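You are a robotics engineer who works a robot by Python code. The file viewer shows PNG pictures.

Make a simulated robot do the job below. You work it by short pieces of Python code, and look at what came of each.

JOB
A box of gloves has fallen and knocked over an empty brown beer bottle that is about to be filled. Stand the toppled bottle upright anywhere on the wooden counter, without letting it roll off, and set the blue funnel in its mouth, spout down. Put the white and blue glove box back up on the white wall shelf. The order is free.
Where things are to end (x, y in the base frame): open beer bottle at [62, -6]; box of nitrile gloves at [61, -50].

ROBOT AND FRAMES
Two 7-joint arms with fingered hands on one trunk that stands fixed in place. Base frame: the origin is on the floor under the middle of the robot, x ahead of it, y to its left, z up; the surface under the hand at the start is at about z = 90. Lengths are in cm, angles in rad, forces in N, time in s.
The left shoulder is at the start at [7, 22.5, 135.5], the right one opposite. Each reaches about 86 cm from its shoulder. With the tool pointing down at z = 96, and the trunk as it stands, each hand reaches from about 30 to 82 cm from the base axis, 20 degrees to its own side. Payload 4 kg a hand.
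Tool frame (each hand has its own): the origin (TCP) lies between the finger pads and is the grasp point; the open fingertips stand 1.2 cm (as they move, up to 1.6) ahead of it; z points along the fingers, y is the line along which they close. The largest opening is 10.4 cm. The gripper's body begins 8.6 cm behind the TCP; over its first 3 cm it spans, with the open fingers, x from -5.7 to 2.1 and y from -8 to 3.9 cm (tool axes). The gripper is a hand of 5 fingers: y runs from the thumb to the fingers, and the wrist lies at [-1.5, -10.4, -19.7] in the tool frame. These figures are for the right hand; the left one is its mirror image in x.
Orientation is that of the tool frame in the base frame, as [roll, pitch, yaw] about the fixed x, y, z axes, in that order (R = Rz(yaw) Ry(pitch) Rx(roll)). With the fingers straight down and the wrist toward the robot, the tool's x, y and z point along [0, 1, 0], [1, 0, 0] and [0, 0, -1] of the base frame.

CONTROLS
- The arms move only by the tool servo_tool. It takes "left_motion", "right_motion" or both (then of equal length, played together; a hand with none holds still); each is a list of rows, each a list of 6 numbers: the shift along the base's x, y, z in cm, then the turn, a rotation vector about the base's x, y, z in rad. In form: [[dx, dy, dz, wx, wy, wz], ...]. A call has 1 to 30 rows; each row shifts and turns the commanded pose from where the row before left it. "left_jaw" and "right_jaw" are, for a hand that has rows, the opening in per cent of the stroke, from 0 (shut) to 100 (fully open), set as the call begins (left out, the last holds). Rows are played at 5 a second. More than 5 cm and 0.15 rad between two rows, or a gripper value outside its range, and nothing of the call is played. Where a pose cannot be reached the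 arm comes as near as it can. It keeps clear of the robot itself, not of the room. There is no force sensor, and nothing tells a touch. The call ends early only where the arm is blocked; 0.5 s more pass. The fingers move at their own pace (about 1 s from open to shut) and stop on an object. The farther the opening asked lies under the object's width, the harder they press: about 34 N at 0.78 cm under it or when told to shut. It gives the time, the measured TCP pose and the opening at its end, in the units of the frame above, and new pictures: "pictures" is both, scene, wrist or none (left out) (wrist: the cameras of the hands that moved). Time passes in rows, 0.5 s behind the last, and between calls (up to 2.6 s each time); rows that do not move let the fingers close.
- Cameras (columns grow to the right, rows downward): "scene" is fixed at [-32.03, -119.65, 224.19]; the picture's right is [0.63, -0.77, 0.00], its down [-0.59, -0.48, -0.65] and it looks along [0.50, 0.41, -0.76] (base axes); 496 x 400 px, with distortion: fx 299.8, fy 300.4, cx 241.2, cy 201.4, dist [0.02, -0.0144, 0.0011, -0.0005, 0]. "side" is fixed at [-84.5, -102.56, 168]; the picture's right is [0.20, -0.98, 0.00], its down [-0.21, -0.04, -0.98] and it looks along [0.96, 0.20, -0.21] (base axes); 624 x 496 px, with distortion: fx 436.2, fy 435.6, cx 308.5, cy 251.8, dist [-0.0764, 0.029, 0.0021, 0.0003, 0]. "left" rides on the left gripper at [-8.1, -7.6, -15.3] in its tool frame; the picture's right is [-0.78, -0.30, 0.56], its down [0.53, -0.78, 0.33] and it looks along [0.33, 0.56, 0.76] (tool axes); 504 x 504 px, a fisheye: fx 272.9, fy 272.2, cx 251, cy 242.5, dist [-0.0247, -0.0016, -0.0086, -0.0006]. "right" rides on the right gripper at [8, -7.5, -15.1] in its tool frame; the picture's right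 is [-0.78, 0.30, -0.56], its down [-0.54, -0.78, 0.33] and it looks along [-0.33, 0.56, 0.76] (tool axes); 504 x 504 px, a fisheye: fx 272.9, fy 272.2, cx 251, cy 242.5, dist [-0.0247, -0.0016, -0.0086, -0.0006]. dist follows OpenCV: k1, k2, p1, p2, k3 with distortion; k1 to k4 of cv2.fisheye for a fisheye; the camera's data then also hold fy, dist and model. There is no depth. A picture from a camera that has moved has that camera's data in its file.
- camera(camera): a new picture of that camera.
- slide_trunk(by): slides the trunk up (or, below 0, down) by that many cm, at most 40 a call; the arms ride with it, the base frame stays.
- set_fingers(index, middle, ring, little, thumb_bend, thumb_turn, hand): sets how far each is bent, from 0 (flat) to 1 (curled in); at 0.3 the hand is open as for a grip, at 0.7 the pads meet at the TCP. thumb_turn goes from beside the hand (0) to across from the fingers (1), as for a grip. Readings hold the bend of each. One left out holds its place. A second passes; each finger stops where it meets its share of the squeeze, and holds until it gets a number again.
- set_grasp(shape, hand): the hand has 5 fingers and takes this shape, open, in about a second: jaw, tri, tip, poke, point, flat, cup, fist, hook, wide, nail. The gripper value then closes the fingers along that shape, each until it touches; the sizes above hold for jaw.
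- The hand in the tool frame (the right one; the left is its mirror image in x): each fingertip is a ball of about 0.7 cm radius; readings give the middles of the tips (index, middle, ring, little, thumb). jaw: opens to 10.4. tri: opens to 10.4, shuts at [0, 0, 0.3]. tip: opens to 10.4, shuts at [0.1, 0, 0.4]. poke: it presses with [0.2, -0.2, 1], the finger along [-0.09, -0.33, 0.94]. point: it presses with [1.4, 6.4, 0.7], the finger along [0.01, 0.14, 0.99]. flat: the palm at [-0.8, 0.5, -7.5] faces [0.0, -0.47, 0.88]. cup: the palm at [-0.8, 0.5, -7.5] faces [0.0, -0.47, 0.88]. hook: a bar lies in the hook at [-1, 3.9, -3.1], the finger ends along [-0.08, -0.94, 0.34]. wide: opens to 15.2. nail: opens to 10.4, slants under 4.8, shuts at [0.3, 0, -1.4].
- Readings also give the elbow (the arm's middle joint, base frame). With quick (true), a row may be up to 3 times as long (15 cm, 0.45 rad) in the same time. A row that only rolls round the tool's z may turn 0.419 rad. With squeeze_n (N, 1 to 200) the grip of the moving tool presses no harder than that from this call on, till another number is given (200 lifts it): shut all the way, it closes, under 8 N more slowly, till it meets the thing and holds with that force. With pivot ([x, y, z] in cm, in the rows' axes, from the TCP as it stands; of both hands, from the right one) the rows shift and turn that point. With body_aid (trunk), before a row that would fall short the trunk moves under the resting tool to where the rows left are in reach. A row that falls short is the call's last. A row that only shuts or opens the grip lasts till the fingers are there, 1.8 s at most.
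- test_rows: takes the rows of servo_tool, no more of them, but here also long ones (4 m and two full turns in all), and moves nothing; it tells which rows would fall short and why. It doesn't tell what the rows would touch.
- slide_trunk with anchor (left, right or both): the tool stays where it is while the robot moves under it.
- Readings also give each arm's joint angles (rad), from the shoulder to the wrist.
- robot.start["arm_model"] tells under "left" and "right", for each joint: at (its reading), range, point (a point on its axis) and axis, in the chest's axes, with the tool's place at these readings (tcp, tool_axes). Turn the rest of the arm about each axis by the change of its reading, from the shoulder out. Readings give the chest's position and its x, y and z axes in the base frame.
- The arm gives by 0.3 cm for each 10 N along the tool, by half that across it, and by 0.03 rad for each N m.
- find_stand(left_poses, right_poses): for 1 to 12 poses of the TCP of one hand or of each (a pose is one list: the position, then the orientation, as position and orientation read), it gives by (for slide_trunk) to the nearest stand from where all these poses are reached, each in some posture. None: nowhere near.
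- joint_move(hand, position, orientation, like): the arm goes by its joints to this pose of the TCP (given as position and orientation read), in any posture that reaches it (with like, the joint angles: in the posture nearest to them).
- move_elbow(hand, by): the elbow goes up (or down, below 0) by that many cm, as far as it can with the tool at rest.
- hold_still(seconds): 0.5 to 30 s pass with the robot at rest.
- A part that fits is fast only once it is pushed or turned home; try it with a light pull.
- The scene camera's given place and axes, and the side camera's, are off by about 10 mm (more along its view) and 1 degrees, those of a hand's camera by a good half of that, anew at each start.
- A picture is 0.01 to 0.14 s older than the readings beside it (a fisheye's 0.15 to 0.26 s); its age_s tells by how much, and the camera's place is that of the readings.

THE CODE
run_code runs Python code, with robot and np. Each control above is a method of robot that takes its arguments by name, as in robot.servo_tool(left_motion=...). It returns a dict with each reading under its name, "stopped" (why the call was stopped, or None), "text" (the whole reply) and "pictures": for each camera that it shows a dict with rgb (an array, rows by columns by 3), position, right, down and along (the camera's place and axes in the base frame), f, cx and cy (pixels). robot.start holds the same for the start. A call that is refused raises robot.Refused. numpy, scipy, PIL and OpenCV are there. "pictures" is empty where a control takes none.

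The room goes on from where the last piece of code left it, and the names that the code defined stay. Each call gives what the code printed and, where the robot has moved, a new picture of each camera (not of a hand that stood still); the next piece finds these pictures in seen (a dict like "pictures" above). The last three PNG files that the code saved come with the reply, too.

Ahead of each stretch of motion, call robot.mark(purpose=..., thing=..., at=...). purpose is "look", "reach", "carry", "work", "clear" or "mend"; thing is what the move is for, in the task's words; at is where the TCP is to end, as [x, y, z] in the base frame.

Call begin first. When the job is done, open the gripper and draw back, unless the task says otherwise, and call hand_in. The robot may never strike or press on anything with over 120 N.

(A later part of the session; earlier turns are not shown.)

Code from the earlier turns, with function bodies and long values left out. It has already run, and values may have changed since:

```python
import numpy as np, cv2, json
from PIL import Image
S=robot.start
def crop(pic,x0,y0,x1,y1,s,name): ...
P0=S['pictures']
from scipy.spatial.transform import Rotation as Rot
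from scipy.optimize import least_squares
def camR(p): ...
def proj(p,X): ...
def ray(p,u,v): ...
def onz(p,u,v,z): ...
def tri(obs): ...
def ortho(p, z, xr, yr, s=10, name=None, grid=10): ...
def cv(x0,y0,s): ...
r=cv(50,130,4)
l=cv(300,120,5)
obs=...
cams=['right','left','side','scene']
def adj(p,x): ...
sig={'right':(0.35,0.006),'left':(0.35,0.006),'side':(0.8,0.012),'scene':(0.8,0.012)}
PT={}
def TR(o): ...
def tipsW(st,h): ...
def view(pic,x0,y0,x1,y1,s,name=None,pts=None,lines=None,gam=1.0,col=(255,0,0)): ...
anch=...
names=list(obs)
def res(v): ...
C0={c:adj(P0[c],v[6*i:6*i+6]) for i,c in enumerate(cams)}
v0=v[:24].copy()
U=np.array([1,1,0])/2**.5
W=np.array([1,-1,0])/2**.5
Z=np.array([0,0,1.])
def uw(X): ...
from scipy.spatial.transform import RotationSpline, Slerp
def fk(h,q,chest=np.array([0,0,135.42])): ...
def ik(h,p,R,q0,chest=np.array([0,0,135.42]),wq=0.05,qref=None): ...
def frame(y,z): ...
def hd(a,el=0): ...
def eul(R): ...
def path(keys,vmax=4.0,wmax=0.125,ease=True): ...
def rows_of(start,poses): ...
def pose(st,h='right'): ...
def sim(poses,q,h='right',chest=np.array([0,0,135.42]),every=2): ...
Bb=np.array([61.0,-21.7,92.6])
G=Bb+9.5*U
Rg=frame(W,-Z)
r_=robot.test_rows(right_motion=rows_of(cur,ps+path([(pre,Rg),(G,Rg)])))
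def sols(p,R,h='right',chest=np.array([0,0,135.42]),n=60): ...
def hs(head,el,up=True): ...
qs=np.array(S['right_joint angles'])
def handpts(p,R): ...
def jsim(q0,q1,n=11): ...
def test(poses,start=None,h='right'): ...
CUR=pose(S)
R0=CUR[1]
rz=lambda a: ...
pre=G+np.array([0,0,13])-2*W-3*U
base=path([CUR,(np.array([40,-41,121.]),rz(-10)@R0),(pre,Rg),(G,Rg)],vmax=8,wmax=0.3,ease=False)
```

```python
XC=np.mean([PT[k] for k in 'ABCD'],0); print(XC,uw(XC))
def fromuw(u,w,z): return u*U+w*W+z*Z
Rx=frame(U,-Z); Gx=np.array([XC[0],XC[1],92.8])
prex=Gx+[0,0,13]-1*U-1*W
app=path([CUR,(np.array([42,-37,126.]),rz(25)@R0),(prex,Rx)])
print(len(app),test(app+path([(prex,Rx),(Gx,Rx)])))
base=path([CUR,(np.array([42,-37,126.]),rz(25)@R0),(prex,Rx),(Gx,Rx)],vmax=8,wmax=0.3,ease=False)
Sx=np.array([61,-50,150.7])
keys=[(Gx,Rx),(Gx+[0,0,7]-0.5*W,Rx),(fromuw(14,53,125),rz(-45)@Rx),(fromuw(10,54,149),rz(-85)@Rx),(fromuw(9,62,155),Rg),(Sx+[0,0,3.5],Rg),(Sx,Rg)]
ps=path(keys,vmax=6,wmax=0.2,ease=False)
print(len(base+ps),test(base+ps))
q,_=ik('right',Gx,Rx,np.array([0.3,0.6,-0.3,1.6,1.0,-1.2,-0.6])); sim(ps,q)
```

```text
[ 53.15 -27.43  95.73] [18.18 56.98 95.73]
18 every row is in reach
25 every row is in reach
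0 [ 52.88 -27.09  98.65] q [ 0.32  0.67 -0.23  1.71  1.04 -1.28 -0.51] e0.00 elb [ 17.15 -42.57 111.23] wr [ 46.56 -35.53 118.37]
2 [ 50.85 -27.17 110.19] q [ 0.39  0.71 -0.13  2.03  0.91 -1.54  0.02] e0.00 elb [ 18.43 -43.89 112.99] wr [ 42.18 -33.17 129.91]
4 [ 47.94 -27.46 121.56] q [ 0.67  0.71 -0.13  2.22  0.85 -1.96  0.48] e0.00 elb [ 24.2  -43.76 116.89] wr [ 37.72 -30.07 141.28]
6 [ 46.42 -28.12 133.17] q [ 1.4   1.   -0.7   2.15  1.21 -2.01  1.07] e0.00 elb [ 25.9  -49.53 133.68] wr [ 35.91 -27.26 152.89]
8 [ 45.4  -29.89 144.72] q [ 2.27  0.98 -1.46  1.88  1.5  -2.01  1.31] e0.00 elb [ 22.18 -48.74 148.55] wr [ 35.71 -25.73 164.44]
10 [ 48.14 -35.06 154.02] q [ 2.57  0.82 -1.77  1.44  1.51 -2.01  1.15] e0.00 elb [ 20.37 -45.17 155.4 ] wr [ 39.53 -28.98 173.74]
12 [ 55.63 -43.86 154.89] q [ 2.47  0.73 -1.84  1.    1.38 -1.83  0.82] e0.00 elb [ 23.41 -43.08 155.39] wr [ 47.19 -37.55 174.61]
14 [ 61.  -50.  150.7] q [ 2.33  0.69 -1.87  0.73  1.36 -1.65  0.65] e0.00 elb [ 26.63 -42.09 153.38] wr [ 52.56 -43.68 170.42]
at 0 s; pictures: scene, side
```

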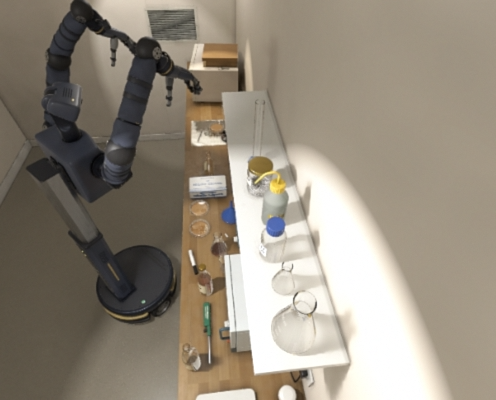

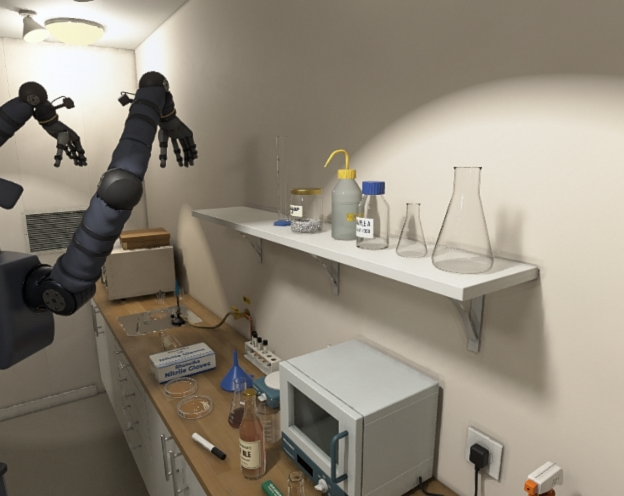

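```python
LOG=[]
def show(st):
    print('t',st['time_s'],'stopped',st['stopped'])
    for k in ('position','orientation','finger_gap','bend','fingertips','joint angles','elbow'): print(' ',k,st['right_'+k])
    print('  chest',st['chest position'])
def go(poses,jaw=None,pictures=None,**kw):
    global CUR,ST
    for i in range(0,len(poses),30):
        part=poses[i:i+30]; a=dict(right_motion=rows_of(CUR,part),**kw)
        if jaw is not None: a['right_jaw']=jaw
        if pictures: a['pictures']=pictures
        ST=robot.servo_tool(**a); CUR=part[-1]; LOG.append(ST)
        p,R=pose(ST); print('err',p-CUR[0],np.degrees(Rot.from_matrix(R@CUR[1].T).as_rotvec()),'gap',ST['right_finger_gap'],'stopped',ST['stopped'])
        if ST['stopped'] or 'short' in ST['text']: print(ST['text']); break
    return ST
robot.mark(purpose='reach',thing='box of nitrile gloves',at=Gx.tolist())
st=robot.set_grasp(shape='wide',hand='right'); show(st)
go(app,jaw=92); show(ST)
```

```text
t 0.9 stopped None
  position [32.66, -40.7, 165.82]
  orientation [-3.141, 0.001, 1.572]
  finger_gap 15.08
  bend [0.15, 0.17, 0.14, 0.04, 0.0, 1.0]
  fingertips [[0.6, 8.25, -1.39], [-1.12, 8.22, -1.2], [-2.7, 8.23, -1.57], [-4.5, 7.44, -3.37], [0.05, -8.32, -1.4]]
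  joint angles [0.218, 2.436, 0.517, 1.15, 2.316, -1.792, 0.08]
  elbow [2.85, -43.26, 160.98]
  chest [0.01, -0.02, 135.42]
err [-0.16 -0.04 -0.04] [-0.15  0.06  0.05] gap 14.02 stopped None
t 5.1 stopped None
  position [51.57, -27.47, 105.76]
  orientation [-3.139, 0.001, 2.357]
  finger_gap 14.02
  bend [0.19, 0.2, 0.18, 0.07, 0.0, 1.0]
  fingertips [[0.53, 7.8, -0.88], [-1.17, 7.71, -0.85], [-2.8, 7.66, -1.03], [-4.43, 7.28, -3.3], [-0.06, -7.77, -0.96]]
  joint angles [0.4, 0.799, -0.25, 1.85, 1.15, -1.36, -0.36]
  elbow [17.85, -45.83, 114.66]
  chest [0.02, -0.01, 135.44]
at 5 s; pictures: scene, right, side
```

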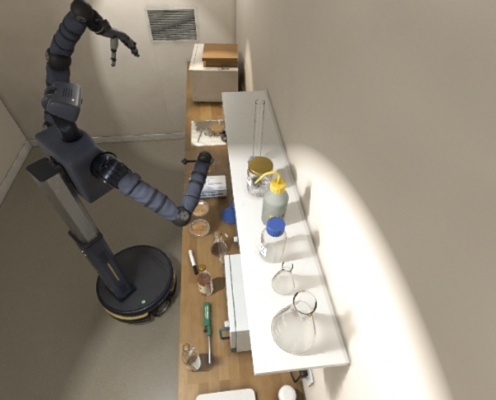

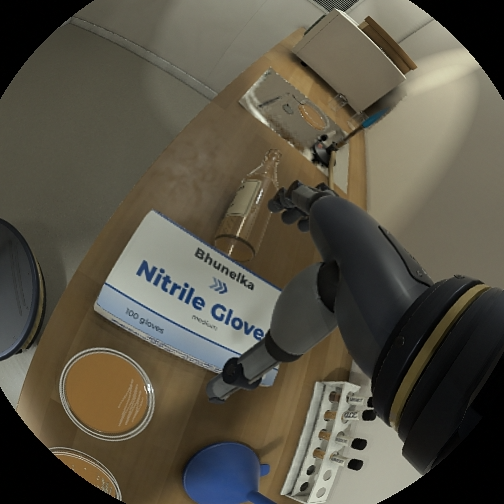

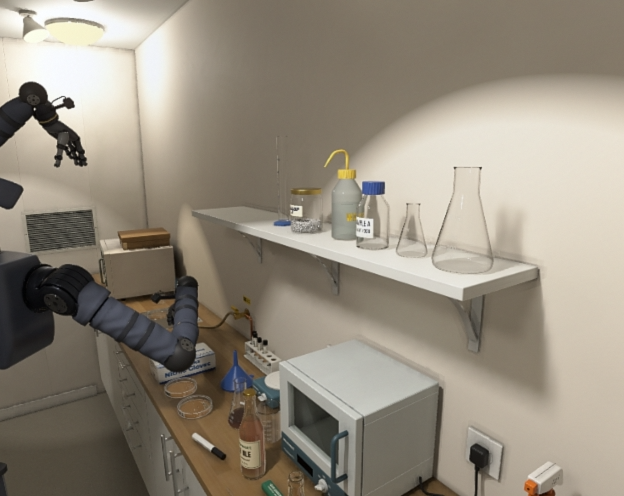

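```python
P1=dict(seen); ST1=ST
def corr(pic,c,x=None):
    x=(v0 if x is None else x)[6*cams.index(c):6*cams.index(c)+6]
    if c in('right','left'):
        M=camR(pic).T@camR(P0[c]); x=np.r_[M@x[:3],M@x[3:]]
    return adj(pic,x)
def circ(c,ax,r,n=40):
    ax=np.array(ax,float); ax/=np.linalg.norm(ax); a=np.cross(ax,[0.3,0.5,0.81]); a/=np.linalg.norm(a); b=np.cross(ax,a)
    t=np.linspace(0,2*np.pi,n); return np.asarray(c)+r*(np.outer(np.cos(t),a)+np.outer(np.sin(t),b))
def seg(a,b,n=10): return np.linspace(a,b,n)
boxl=[seg(PT[a],PT[b]) for a,b in['AB','BC','CD','DA']]
botl=[circ(Bb,U,2.95),circ(Bb+12*U,U,2.95),circ(Bb+22.7*U,U,1.3)]
funl=[circ([47.65,-50.8,89.7],Z,5.6),seg([47.65,-50.8,89.7],PT['ftip'])]
c1=corr(P1['right'],'right')
view(c1,40,130,400,504,3,'a.png',np.r_[tipsW(ST,'right'),[PT['pet1'],PT['cap1'],PT['cap4'],PT['hole6']]],boxl+botl+funl)
view(c1,40,130,400,504,3,'b.png')
LP=robot.camera(camera='left')['pictures']['left']; P1['left']=LP
view(corr(LP,'left'),320,150,504,330,5,'c.png',tipsW(ST,'right'))
```

```text
at 5 s; pictures: a.png, b.png, c.png
```

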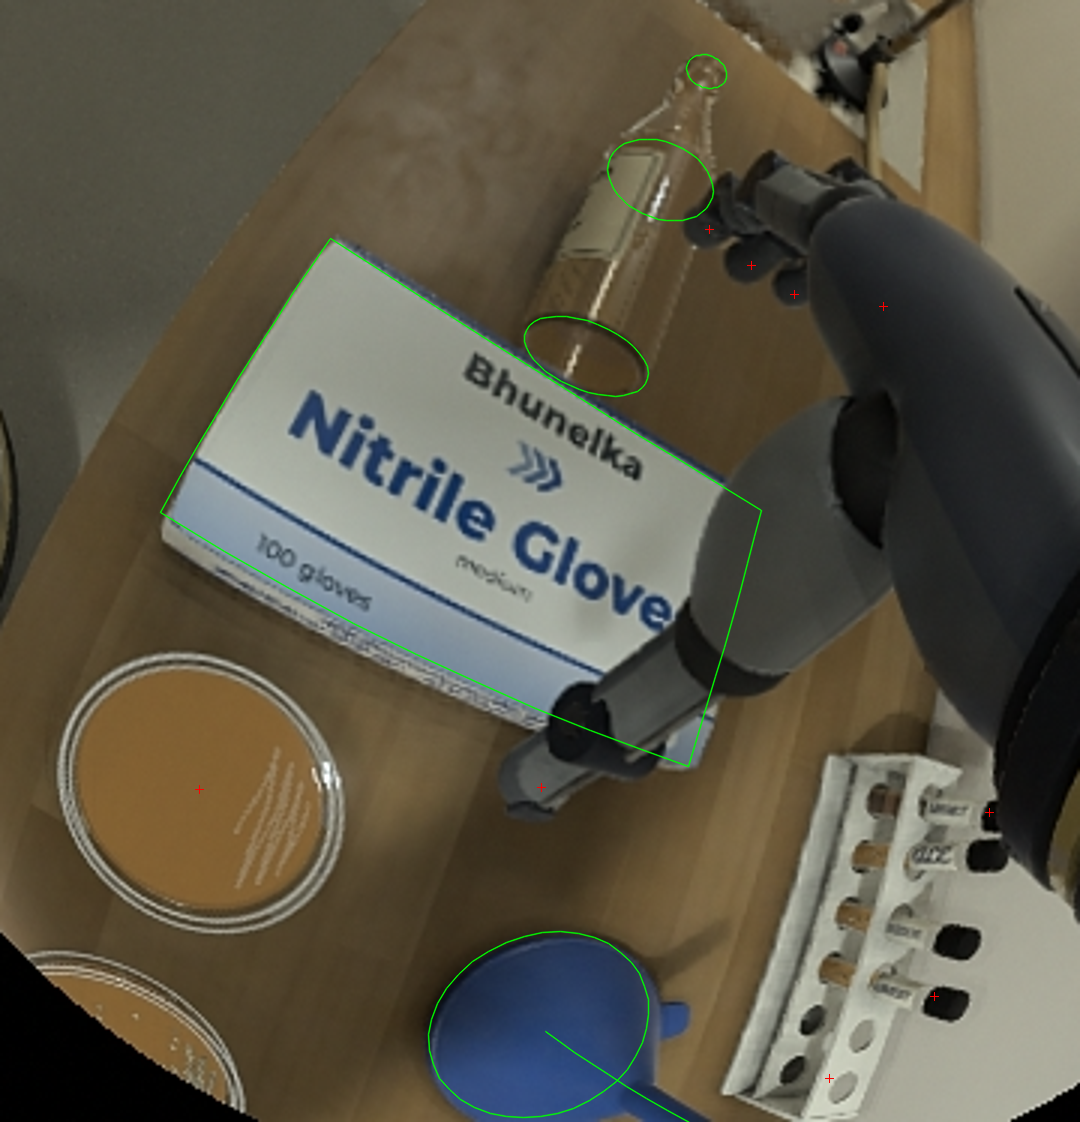

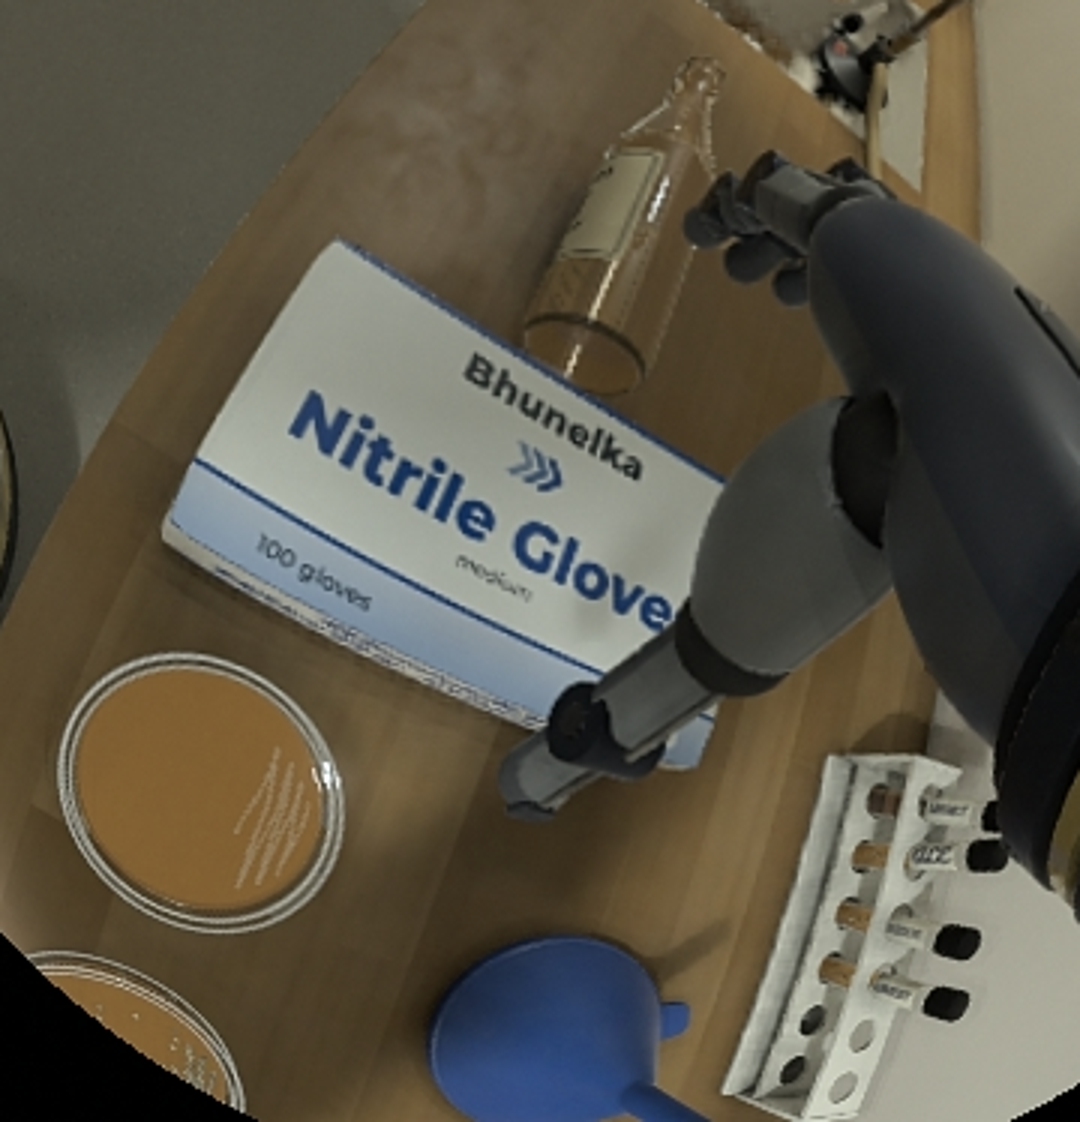

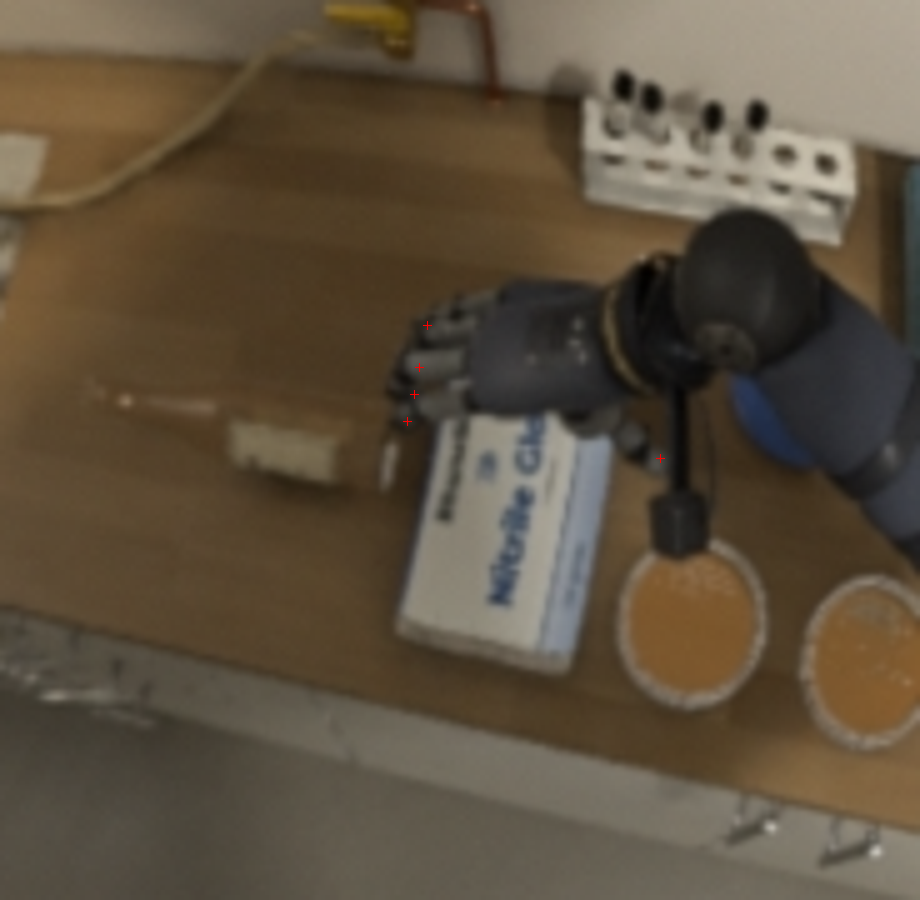

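```python
PICS={c:(c,P0[c]) for c in cams}; PICS['r1']=('right',P1['right'])
k1=cv(40,130,3)
obs['A']['r1']=k1(338,238); obs['D']['r1']=k1(166,518); obs['C']['r1']=k1(695,768); obs['cap4']['r1']=k1(948,1003); obs['hole6']['r1']=k1(843,1087)
obs['foil0']={'right':(74.0,159.3),'r1':(238.5,100.5)}; obs.pop('foil0')
obs['tab']={'right':r(519,671),'left':l(882,443),'side':cv(210,340,16)(672,577),'r1':k1(676,1019)}
obs['chev']={'right':r(270,474),'left':l(585,618),'r1':k1(538,467)}
obs['bbase']={'right':cv(90,165,10)(250,668),'left':l(492,600),'r1':k1(585,359)}
T1=tipsW(ST1,'right')
anch+=[('r1',T1[0],k1(707,224),1.5),('r1',T1[1],k1(749,260),1.5),('r1',T1[2],k1(796,283),1.5),('r1',T1[4],k1(531,782),2.5)]
def BA():
    global v0,names,C0
    names=list(obs)
    X0=np.array([PT[n] if n in PT else tri([(corr(PICS[c][1],PICS[c][0]),*uv) for c,uv in obs[n].items()])[0] for n in names])
    def res(v):
        out=[]; C={k:corr(p,c,v[:24]) for k,(c,p) in PICS.items()}
        X=v[24:].reshape(-1,3)
        for j,n in enumerate(names):
            for c,uv in obs[n].items(): out+=list((proj(C[c],X[j])-uv)/(0.4 if c in cams else 0.7))
        for c,Xa,uv,s_ in anch: out+=list((proj(C[c],Xa)-uv)/s_)
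        for i,c in enumerate(cams): out+=list(v[6*i:6*i+3]/(sig[c][0]*1.5))+list(v[6*i+3:6*i+6]/sig[c][1])
        z=lambda n:X[names.index(n),2]
        out+=[(z('sh1')-z(n))/0.15 for n in('sh2','sh3','sh4')]+[(z('A')-z(n))/0.1 for n in('B','C','D','chev')]
        return np.array(out)
    v=least_squares(res,np.r_[v0,X0.ravel()],loss='soft_l1').x; v0=v[:24].copy()
    C0={k:corr(p,c) for k,(c,p) in PICS.items()}
    for i,c in enumerate(cams): print(c,v[6*i:6*i+3],np.degrees(v[6*i+3:6*i+6]))
    for j,n in enumerate(names):
        X=v[24:].reshape(-1,3)[j]; PT[n]=X
        print(n,X,uw(X)[:2],[np.round(proj(C0[c],X)-uv,1).tolist() for c,uv in obs[n].items()])
    print([(c,np.round(proj(C0[c],Xa)-uv,1).tolist()) for c,Xa,uv,s_ in anch])
BA()
XC=np.mean([PT[k] for k in 'ABCD'],0); print(XC,uw(XC))
```

```text
right [-0.81  0.15  1.35] [ 0.35 -0.16 -0.04]
left [-0.    0.15 -0.36] [0.02 0.1  0.14]
side [ 1.63  0.23 -0.61] [ 0.33  0.35 -0.8 ]
scene [ 1.22  0.27 -0.1 ] [-0.67 -0.55 -0.14]
A [ 49.83 -16.11  96.27] [23.84 46.63] [[-0.1, -0.2], [0.4, -0.7], [-0.2, -0.2], [0.3, 0.3], [-0.3, -0.2]]
B [ 64.94 -31.08  96.3 ] [23.94 67.89] [[0.0, 0.0], [-0.2, 0.1], [0.2, 0.1], [-0.2, 0.2]]
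C [ 56.6  -39.34  96.27] [12.2  67.84] [[-0.2, 0.2], [-0.0, 0.5], [-0.2, -0.3], [0.5, 0.3]]
D [ 41.49 -24.34  96.29] [12.13 46.55] [[0.4, -0.1], [0.1, -0.2], [-0.1, 0.3], [0.3, -0.0], [-0.3, -0.3]]
ftip [ 47.69 -50.85 102.58] [-2.24 69.68] [[0.1, -0.1], [-0.1, -0.0], [-0.1, -0.0], [-0.2, 0.3]]
sh1 [ 68.11 -28.21 147.8 ] [28.21 68.11] [[-0.0, -1.2], [0.3, -0.1], [-0.1, 0.1], [-0.0, 0.2]]
sh2 [ 83.66 -43.69 147.95] [28.26 90.05] [[-0.1, -0.1], [0.0, 0.1], [1.3, 0.1], [-0.1, -0.1]]
sh3 [ -16.88 -113.26  147.63] [-92.03  68.15] [[0.0, -0.1], [-0.1, 0.0]]
sh4 [  -1.21 -128.73  147.88] [-91.88  90.17] [[-0.1, 0.1], [0.1, 0.1]]
pen [ 16.41 -49.74  91.01] [-23.57  46.77] [[-0.4, -0.0], [0.7, -0.1], [-0.3, 0.1]]
cap1 [ 69.79 -50.58  99.66] [13.58 85.12] [[0.2, 0.2], [-0.2, 0.1], [-0.1, -0.0]]
cap4 [ 61.95 -57.3   99.96] [ 3.28 84.32] [[0.5, 0.3], [-0.1, 0.1], [-0.1, -0.3], [-0.4, -0.4]]
hole6 [ 57.55 -61.69  95.55] [-2.92 84.31] [[0.3, 0.3], [-0.1, 0.1], [0.0, -0.6], [-0.5, -0.5]]
label [ 85.21 -42.54 107.7 ] [30.17 90.33] [[-0.0, -0.1], [0.1, -0.1], [-0.1, 0.1]]
pet1 [ 39.47 -33.77  91.63] [ 4.03 51.79] [[-0.0, -0.0], [0.2, -0.2], [-0.2, 0.1], [0.1, -0.1]]
pet2 [ 29.75 -43.6   91.53] [-9.8  51.87] [[-0.0, 0.1], [-0.1, 0.1], [0.3, -0.3]]
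beercap [  6.64 -70.1  112.44] [-44.87  54.26] [[0.1, 0.1], [-0.0, 0.2], [0.1, -0.6]]
foil [100.97 -14.15  89.99] [61.39 81.4 ] [[-0.2, -0.0], [-0.0, 0.2], [0.6, -0.2]]
cyl [ 38.68 -70.86 148.62] [-22.75  77.46] [[-0.1, 0.0], [0.1, -0.1]]
cyltop [ 38.85 -71.14 173.08] [-22.83  77.77] [[-0.0, -0.0], [0.0, 0.0]]
tab [ 53.85 -54.31  90.02] [-0.33 76.48] [[0.8, 0.1], [0.1, 0.0], [-0.1, -0.1], [-0.3, -0.5]]
chev [ 54.87 -26.08  96.26] [20.35 57.24] [[-0.9, -0.1], [0.1, 0.2], [0.6, 0.3]]
bbase [ 60.68 -21.95  93.12] [27.39 58.43] [[-0.5, -0.1], [0.0, -0.1], [0.1, 0.3]]
[('side', [0.0, -0.1]), ('side', [-0.0, 0.5]), ('side', [-0.2, 0.1]), ('side', [0.2, 0.2]), ('side', [-0.0, -0.8]), ('side', [-0.3, -0.2]), ('scene', [0.1, 0.1]), ('scene', [-0.2, -0.1]), ('right', [-0.7, 0.6]), ('right', [0.0, -1.2]), ('right', [-0.9, -0.1]), ('right', [2.0, -3.3]), ('left', [0.1, 0.3]), ('left', [-0.7, 0.4]), ('left', [-0.7, -0.0]), ('left', [-1.3, -0.1]), ('r1', [0.5, 0.8]), ('r1', [0.4, 0.7]), ('r1', [-1.0, 2.9]), ('r1', [2.9, 0.6])]
[ 53.21 -27.72  96.28] [18.03 57.23 96.28]
at 5 s; pictures: none, as the robot has not moved
```

```python
def totool(st,X,h='right'): p,R=pose(st,h); return (np.asarray(X)-p)@R
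def onplane_tool(pic,st,uv,x=0.0):
    p,R=pose(st); o,d=ray(pic,*uv); o=(o-p)@R; d=d@R; return o+d*(x-o[0])/d[0]
c1=C0['r1']
for n,uv in dict(tip=(531,782),ip=(600,722),prox_in=(640,655),mcp=(722,648),meta=(790,540),root=(865,460)).items():
    print(n,onplane_tool(c1,ST1,k1(*uv),0))
k0=cv(190,190,4)
for n,uv in dict(tip=(108,702),ip=(165,660),mcp=(300,580),meta=(420,450)).items():
    print('jaw',n,onplane_tool(C0['right'],S,k0(*uv),0))
cl=corr(P1['left'],'left'); kl=cv(320,150,5)
for a,b in [((652,462),(531,782)),((631,437),(600,722)),((606,420),(722,648))]:
    X,e=tri([(cl,*kl(*a)),(c1,*k1(*b))]); print(totool(ST1,X),e)
view(cl,390,195,470,260,12,'a.png',gam=0.6)
view(corr(P1['side'],'side'),140,265,230,385,8,'b.png',tipsW(ST1,'right'),gam=0.5)
```

```text
tip [ 0.   -7.78 -0.69]
ip [ 0.   -6.24 -2.55]
prox_in [ 0.   -4.8  -3.17]
mcp [ 0.   -4.76 -5.61]
meta [ 0.   -2.86 -6.65]
root [ 0.   -1.68 -8.08]
jaw tip [ 0.   -6.15  0.2 ]
jaw ip [ 0.   -5.35 -1.21]
jaw mcp [ 0.   -4.14 -4.2 ]
jaw meta [ 0.   -2.45 -6.07]
[-0.99 -7.63  1.32] [array([ 0.3, -0.1]), array([-0.3, -1.2])]
[-1.62 -5.91  0.08] [array([-0.2,  0.2]), array([0.6, 1.2])]
[-0.66 -4.34 -4.6 ] [array([ 0.4, -0.3]), array([-1. , -1.9])]
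at 5 s; pictures: a.png, b.png
```

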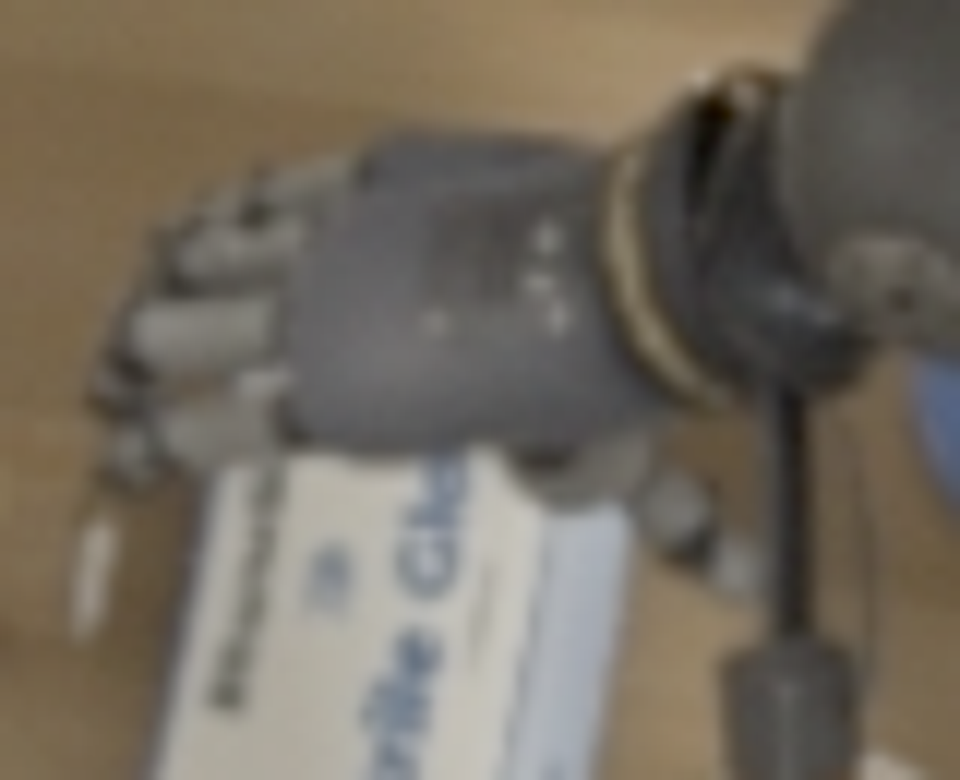

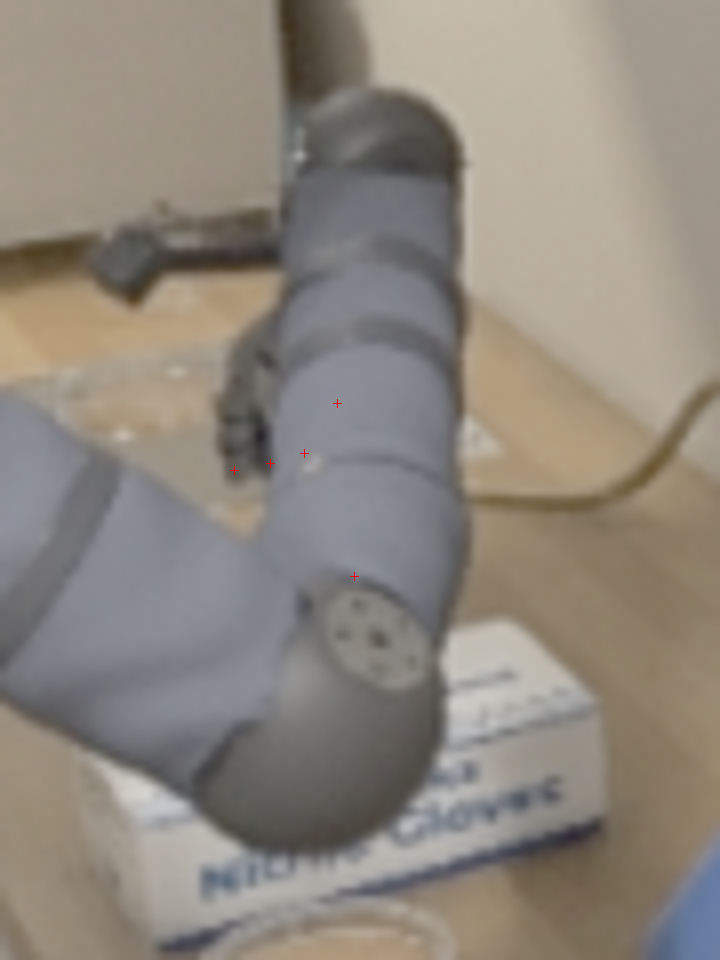

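```python
Gx=fromuw(17.6,56.95,94.0)
robot.mark(purpose='reach',thing='box of nitrile gloves',at=Gx.tolist())
go(path([CUR,(Gx+[0,0,5],Rx),(Gx,Rx)],vmax=3),jaw=96,pictures='wrist'); show(ST)
p,R=pose(ST)
if np.linalg.norm(p-Gx)<0.35 and not ST['stopped']:
    go([CUR],jaw=0,pictures='wrist'); show(ST)
```

```text
err [-0.04 -0.03  0.13] [-0.06 -0.11 -0.07] gap 14.47 stopped None
t 6.8 stopped None
  position [52.67, -27.85, 94.13]
  orientation [3.141, 0.002, 2.355]
  finger_gap 14.47
  bend [0.15, 0.18, 0.15, 0.04, 0.0, 1.0]
  fingertips [[0.59, 8.06, -1.21], [-1.1, 7.96, -1.0], [-2.79, 7.97, -1.44], [-4.47, 7.43, -3.59], [-0.03, -8.09, -1.2]]
  joint angles [0.29, 0.705, -0.316, 1.625, 1.084, -1.124, -0.565]
  elbow [16.2, -43.46, 111.67]
  chest [-0.0, 0.01, 135.44]
err [-0.04 -0.06  0.16] [-0.15 -0.1  -0.07] gap 13.81 stopped None
t 7.9 stopped None
  position [52.67, -27.88, 94.16]
  orientation [-3.141, 0.003, 2.355]
  finger_gap 13.81
  bend [0.2, 0.22, 0.19, 0.14, 0.0, 1.0]
  fingertips [[0.6, 7.5, -1.02], [-1.12, 7.42, -0.6], [-2.8, 7.5, -1.02], [-4.41, 6.85, -2.9], [0.03, -6.68, -0.27]]
  joint angles [0.293, 0.705, -0.318, 1.625, 1.082, -1.129, -0.562]
  elbow [16.37, -43.46, 111.49]
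  chest [-0.03, 0.14, 135.54]
at 8 s; pictures: scene, right, side
```

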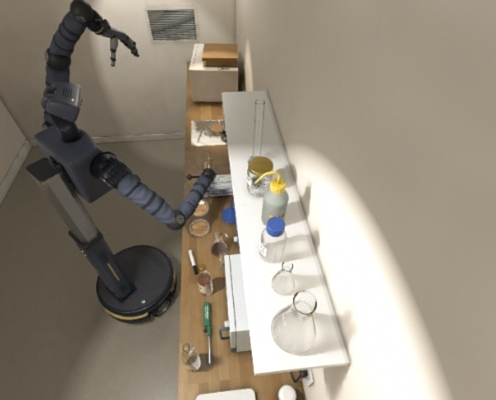

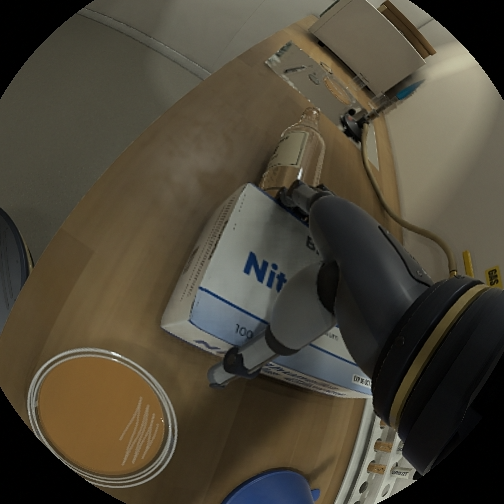

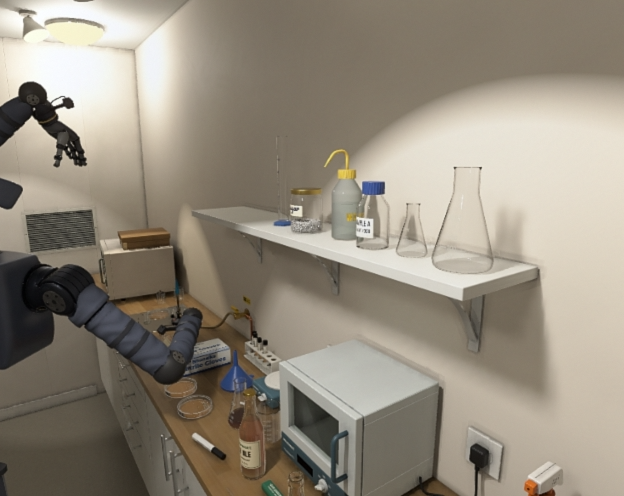

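```python
P2=dict(seen); ST2=ST
def boxlines(Pn,h=6.3):
    L=[seg(Pn[a],Pn[b]) for a,b in['AB','BC','CD','DA']]
    return L+[l_-[0,0,h] for l_ in L]+[seg(Pn[a],Pn[a]-[0,0,h]) for a in 'ABCD']
Bb=PT['bbase'].copy(); Bb[2]=92.95
botl=[circ(Bb,U,2.9),circ(Bb+12*U,U,2.9),circ(Bb+22.7*U,U,1.3)]
pa=corr(LOG[-2]['pictures']['right'],'right'); pb=corr(P2['right'],'right')
a=view(pa,140,90,390,420,3,None,tipsW(LOG[-2],'right'),boxlines(PT)+botl,gam=.7); b=view(pb,140,90,390,420,3,None,tipsW(ST,'right'),boxlines(PT)+botl,gam=.7)
Image.fromarray(np.hstack([a,b])).save('a.png')
view(corr(P2['side'],'side'),140,300,250,400,8,'b.png',None,boxlines(PT),gam=0.7)
LP=robot.camera(camera='left')['pictures']['left']; P2['left']=LP
view(corr(LP,'left'),330,180,480,310,6,'c.png',tipsW(ST,'right'),boxlines(PT)+botl)
```

```text
at 8 s; pictures: a.png, b.png, c.png
```

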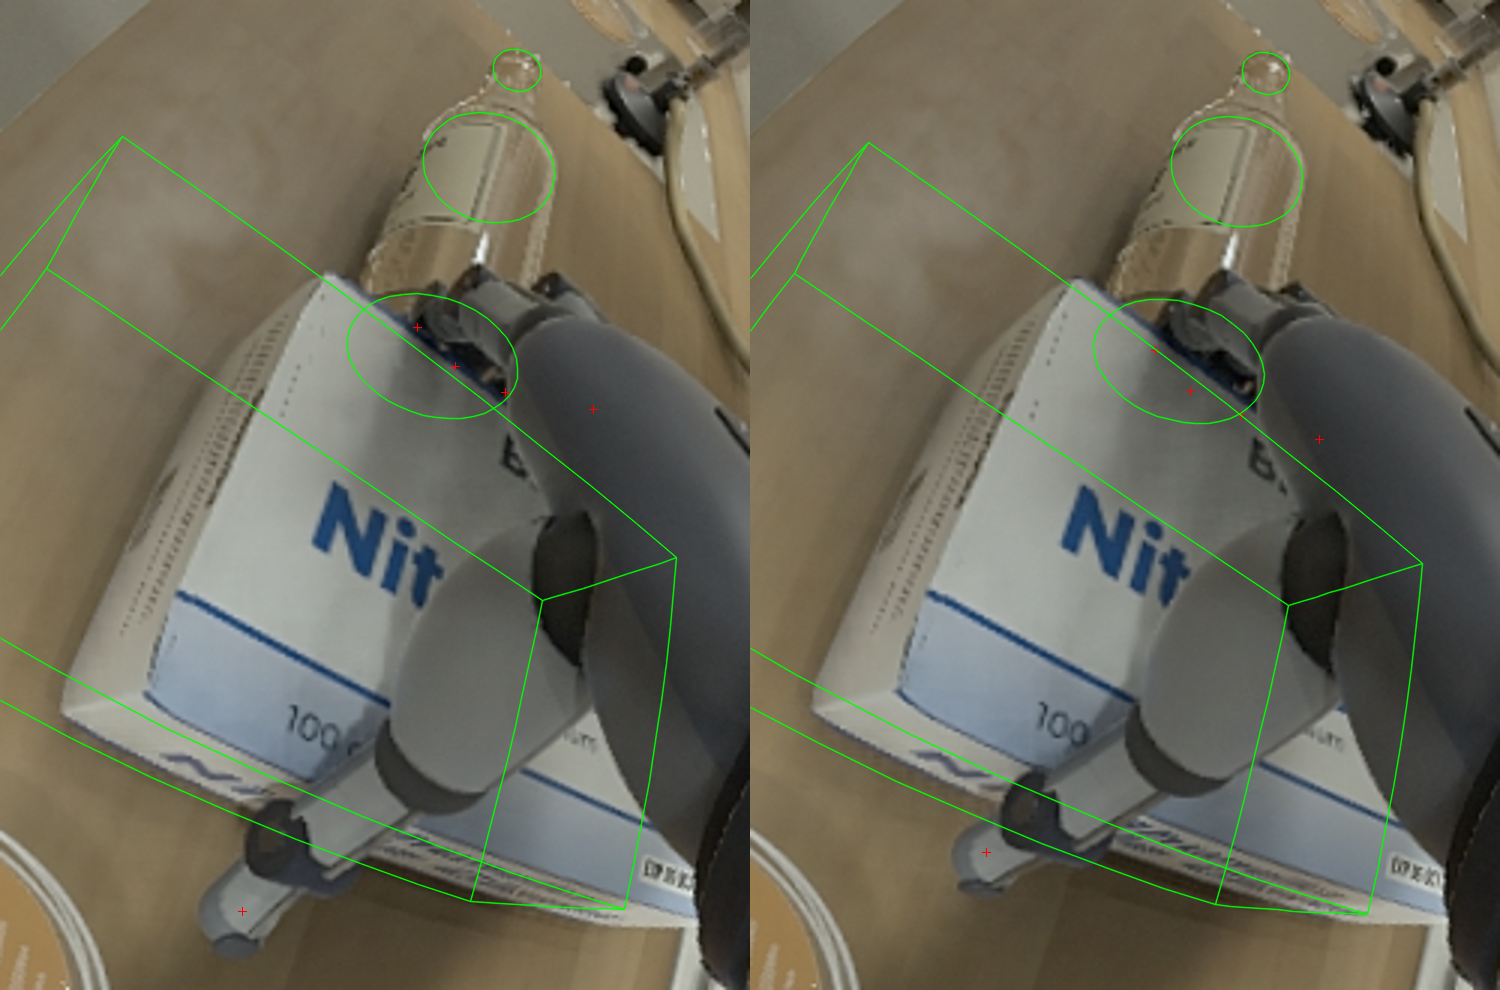

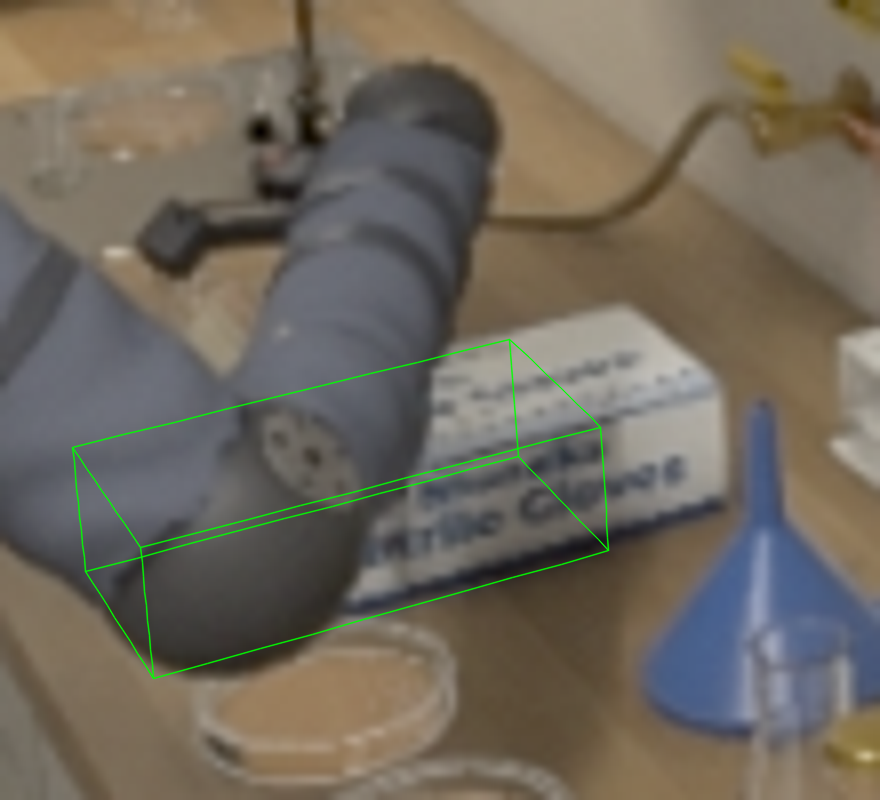

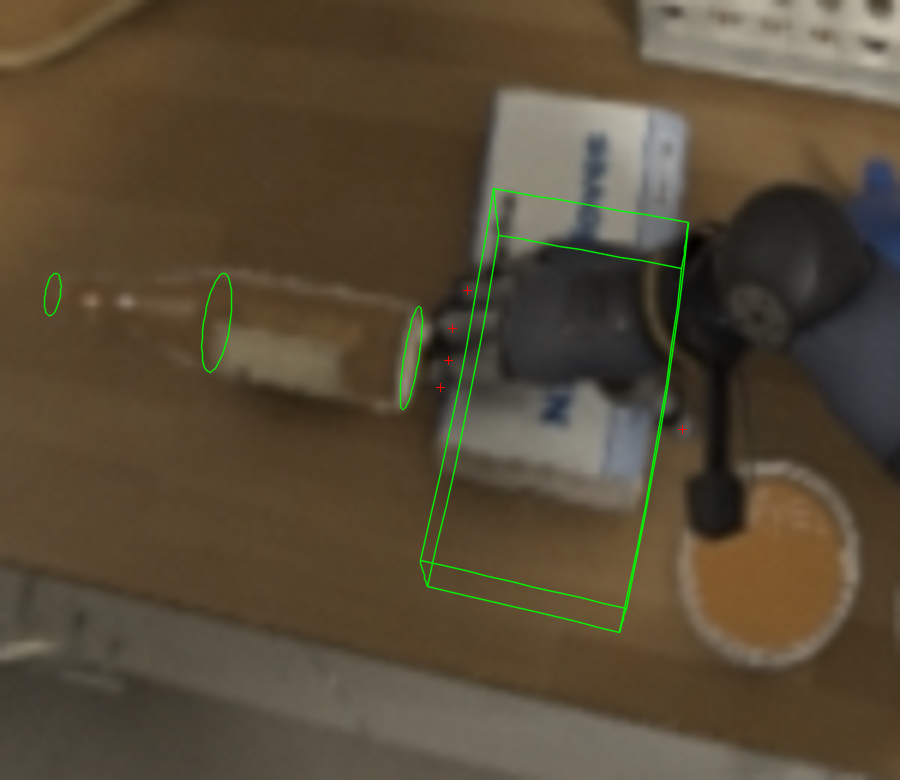

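```python
cL=corr(P2['left'],'left'); cR=corr(P2['right'],'right'); cS=corr(P2['side'],'side')
kl=cv(330,180,6); kr=cv(140,90,3); ks=cv(140,300,8)
ob2={'A':[(cR,kr(325,279)),(cL,kl(437,440))],'D':[(cR,kr(146,689)),(cL,kl(640,482))],'B':[(cL,kl(499,90)),(cS,ks(626,306))],'C':[(cL,kl(687,115)),(cS,ks(718,389))]}
def boxP(u,w,a,z=96.28):
    c=fromuw(u,w,z); e1=rz(a)@U; e2=rz(a)@W; hw,hl=5.88,10.66
    return {'A':c+hw*e1-hl*e2,'B':c+hw*e1+hl*e2,'C':c-hw*e1+hl*e2,'D':c-hw*e1-hl*e2}
for n,o in ob2.items(): X,e=tri([(c,*uv) for c,uv in o]); print(n,uw(X),e)
f=lambda x:np.concatenate([proj(c,boxP(*x)[n])-uv for n,o in ob2.items() for c,uv in o])
s=least_squares(f,[18,64,0]); print(s.x,s.fun); BX=boxP(*s.x); bx=s.x
view(cR,130,150,400,504,3,'a.png',None,boxlines(BX)+[circ([47.69,-50.85,90.1],Z,5.6)],gam=.7)
view(cL,330,150,504,330,5,'b.png',[PT['pet1'],PT['hole6'],PT['ftip'],PT['tab']],boxlines(BX))
```

```text
A [24.43 53.1  96.08] [array([0.7, 0.1]), array([0. , 0.1])]
D [12.72 52.95 96.79] [array([ 0.3, -0.6]), array([0.1, 0. ])]
B [24.42 74.15 96.27] [array([ 0.1, -0.2]), array([-0.1,  0.1])]
C [12.86 74.17 96.32] [array([-0. ,  0.3]), array([ 0.2, -0.2])]
[18.67 63.71  0.3 ] [ 1.56 -2.22 -0.21  0.15 -0.83  1.19  0.08  0.03 -0.33 -0.74  0.12 -0.17  0.09 -0.23  0.84 -0.2 ]
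at 8 s; pictures: a.png, b.png
```

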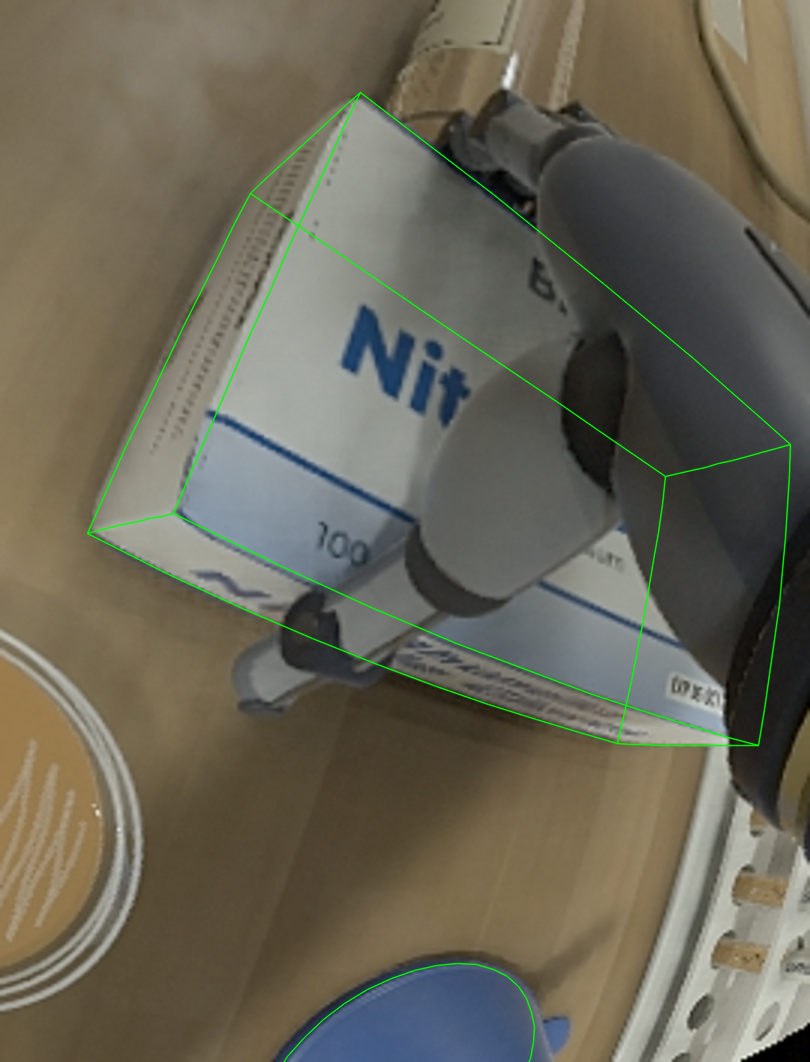

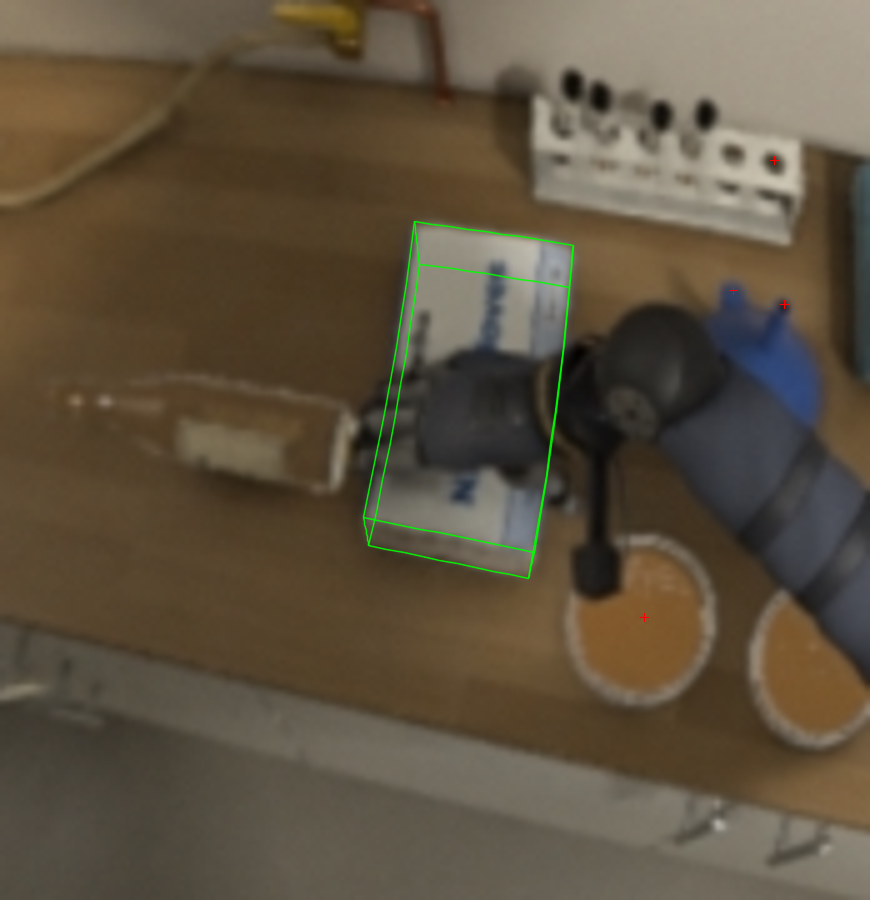

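```python
Gx=fromuw(18.05,63.35,93.9)
robot.mark(purpose='mend',thing='box of nitrile gloves',at=Gx.tolist())
go([CUR],jaw=96)
go([(fromuw(17.7,58.3,94.0),Rx),(fromuw(17.75,60.7,94.0),Rx),(fromuw(17.95,62.6,93.95),Rx),(Gx,Rx)],pictures='wrist')
cR=corr(ST['pictures']['right'],'right')
view(cR,60,100,400,504,3,'a.png',tipsW(ST,'right'),boxlines(BX)+botl,gam=.7); show(ST)
```

```text
err [-0.06 -0.11  0.01] [-0.15 -0.02 -0.13] gap 14.61 stopped None
err [ 0.01 -0.08  0.35] [-0.18 -0.15 -0.13] gap 14.57 stopped None
t 10.7 stopped None
  position [57.57, -32.11, 94.25]
  orientation [3.142, 0.004, 2.354]
  finger_gap 14.57
  bend [0.17, 0.19, 0.16, 0.09, 0.0, 1.0]
  fingertips [[0.57, 7.93, -1.23], [-1.16, 7.84, -0.96], [-2.75, 8.03, -1.3], [-4.39, 7.25, -3.18], [-0.04, -7.11, -0.55]]
  joint angles [0.454, 0.677, -0.328, 1.36, 1.161, -1.152, -0.744]
  elbow [20.12, -42.86, 112.97]
  chest [-0.15, 0.11, 135.48]
at 11 s; pictures: scene, right, side, a.png
```

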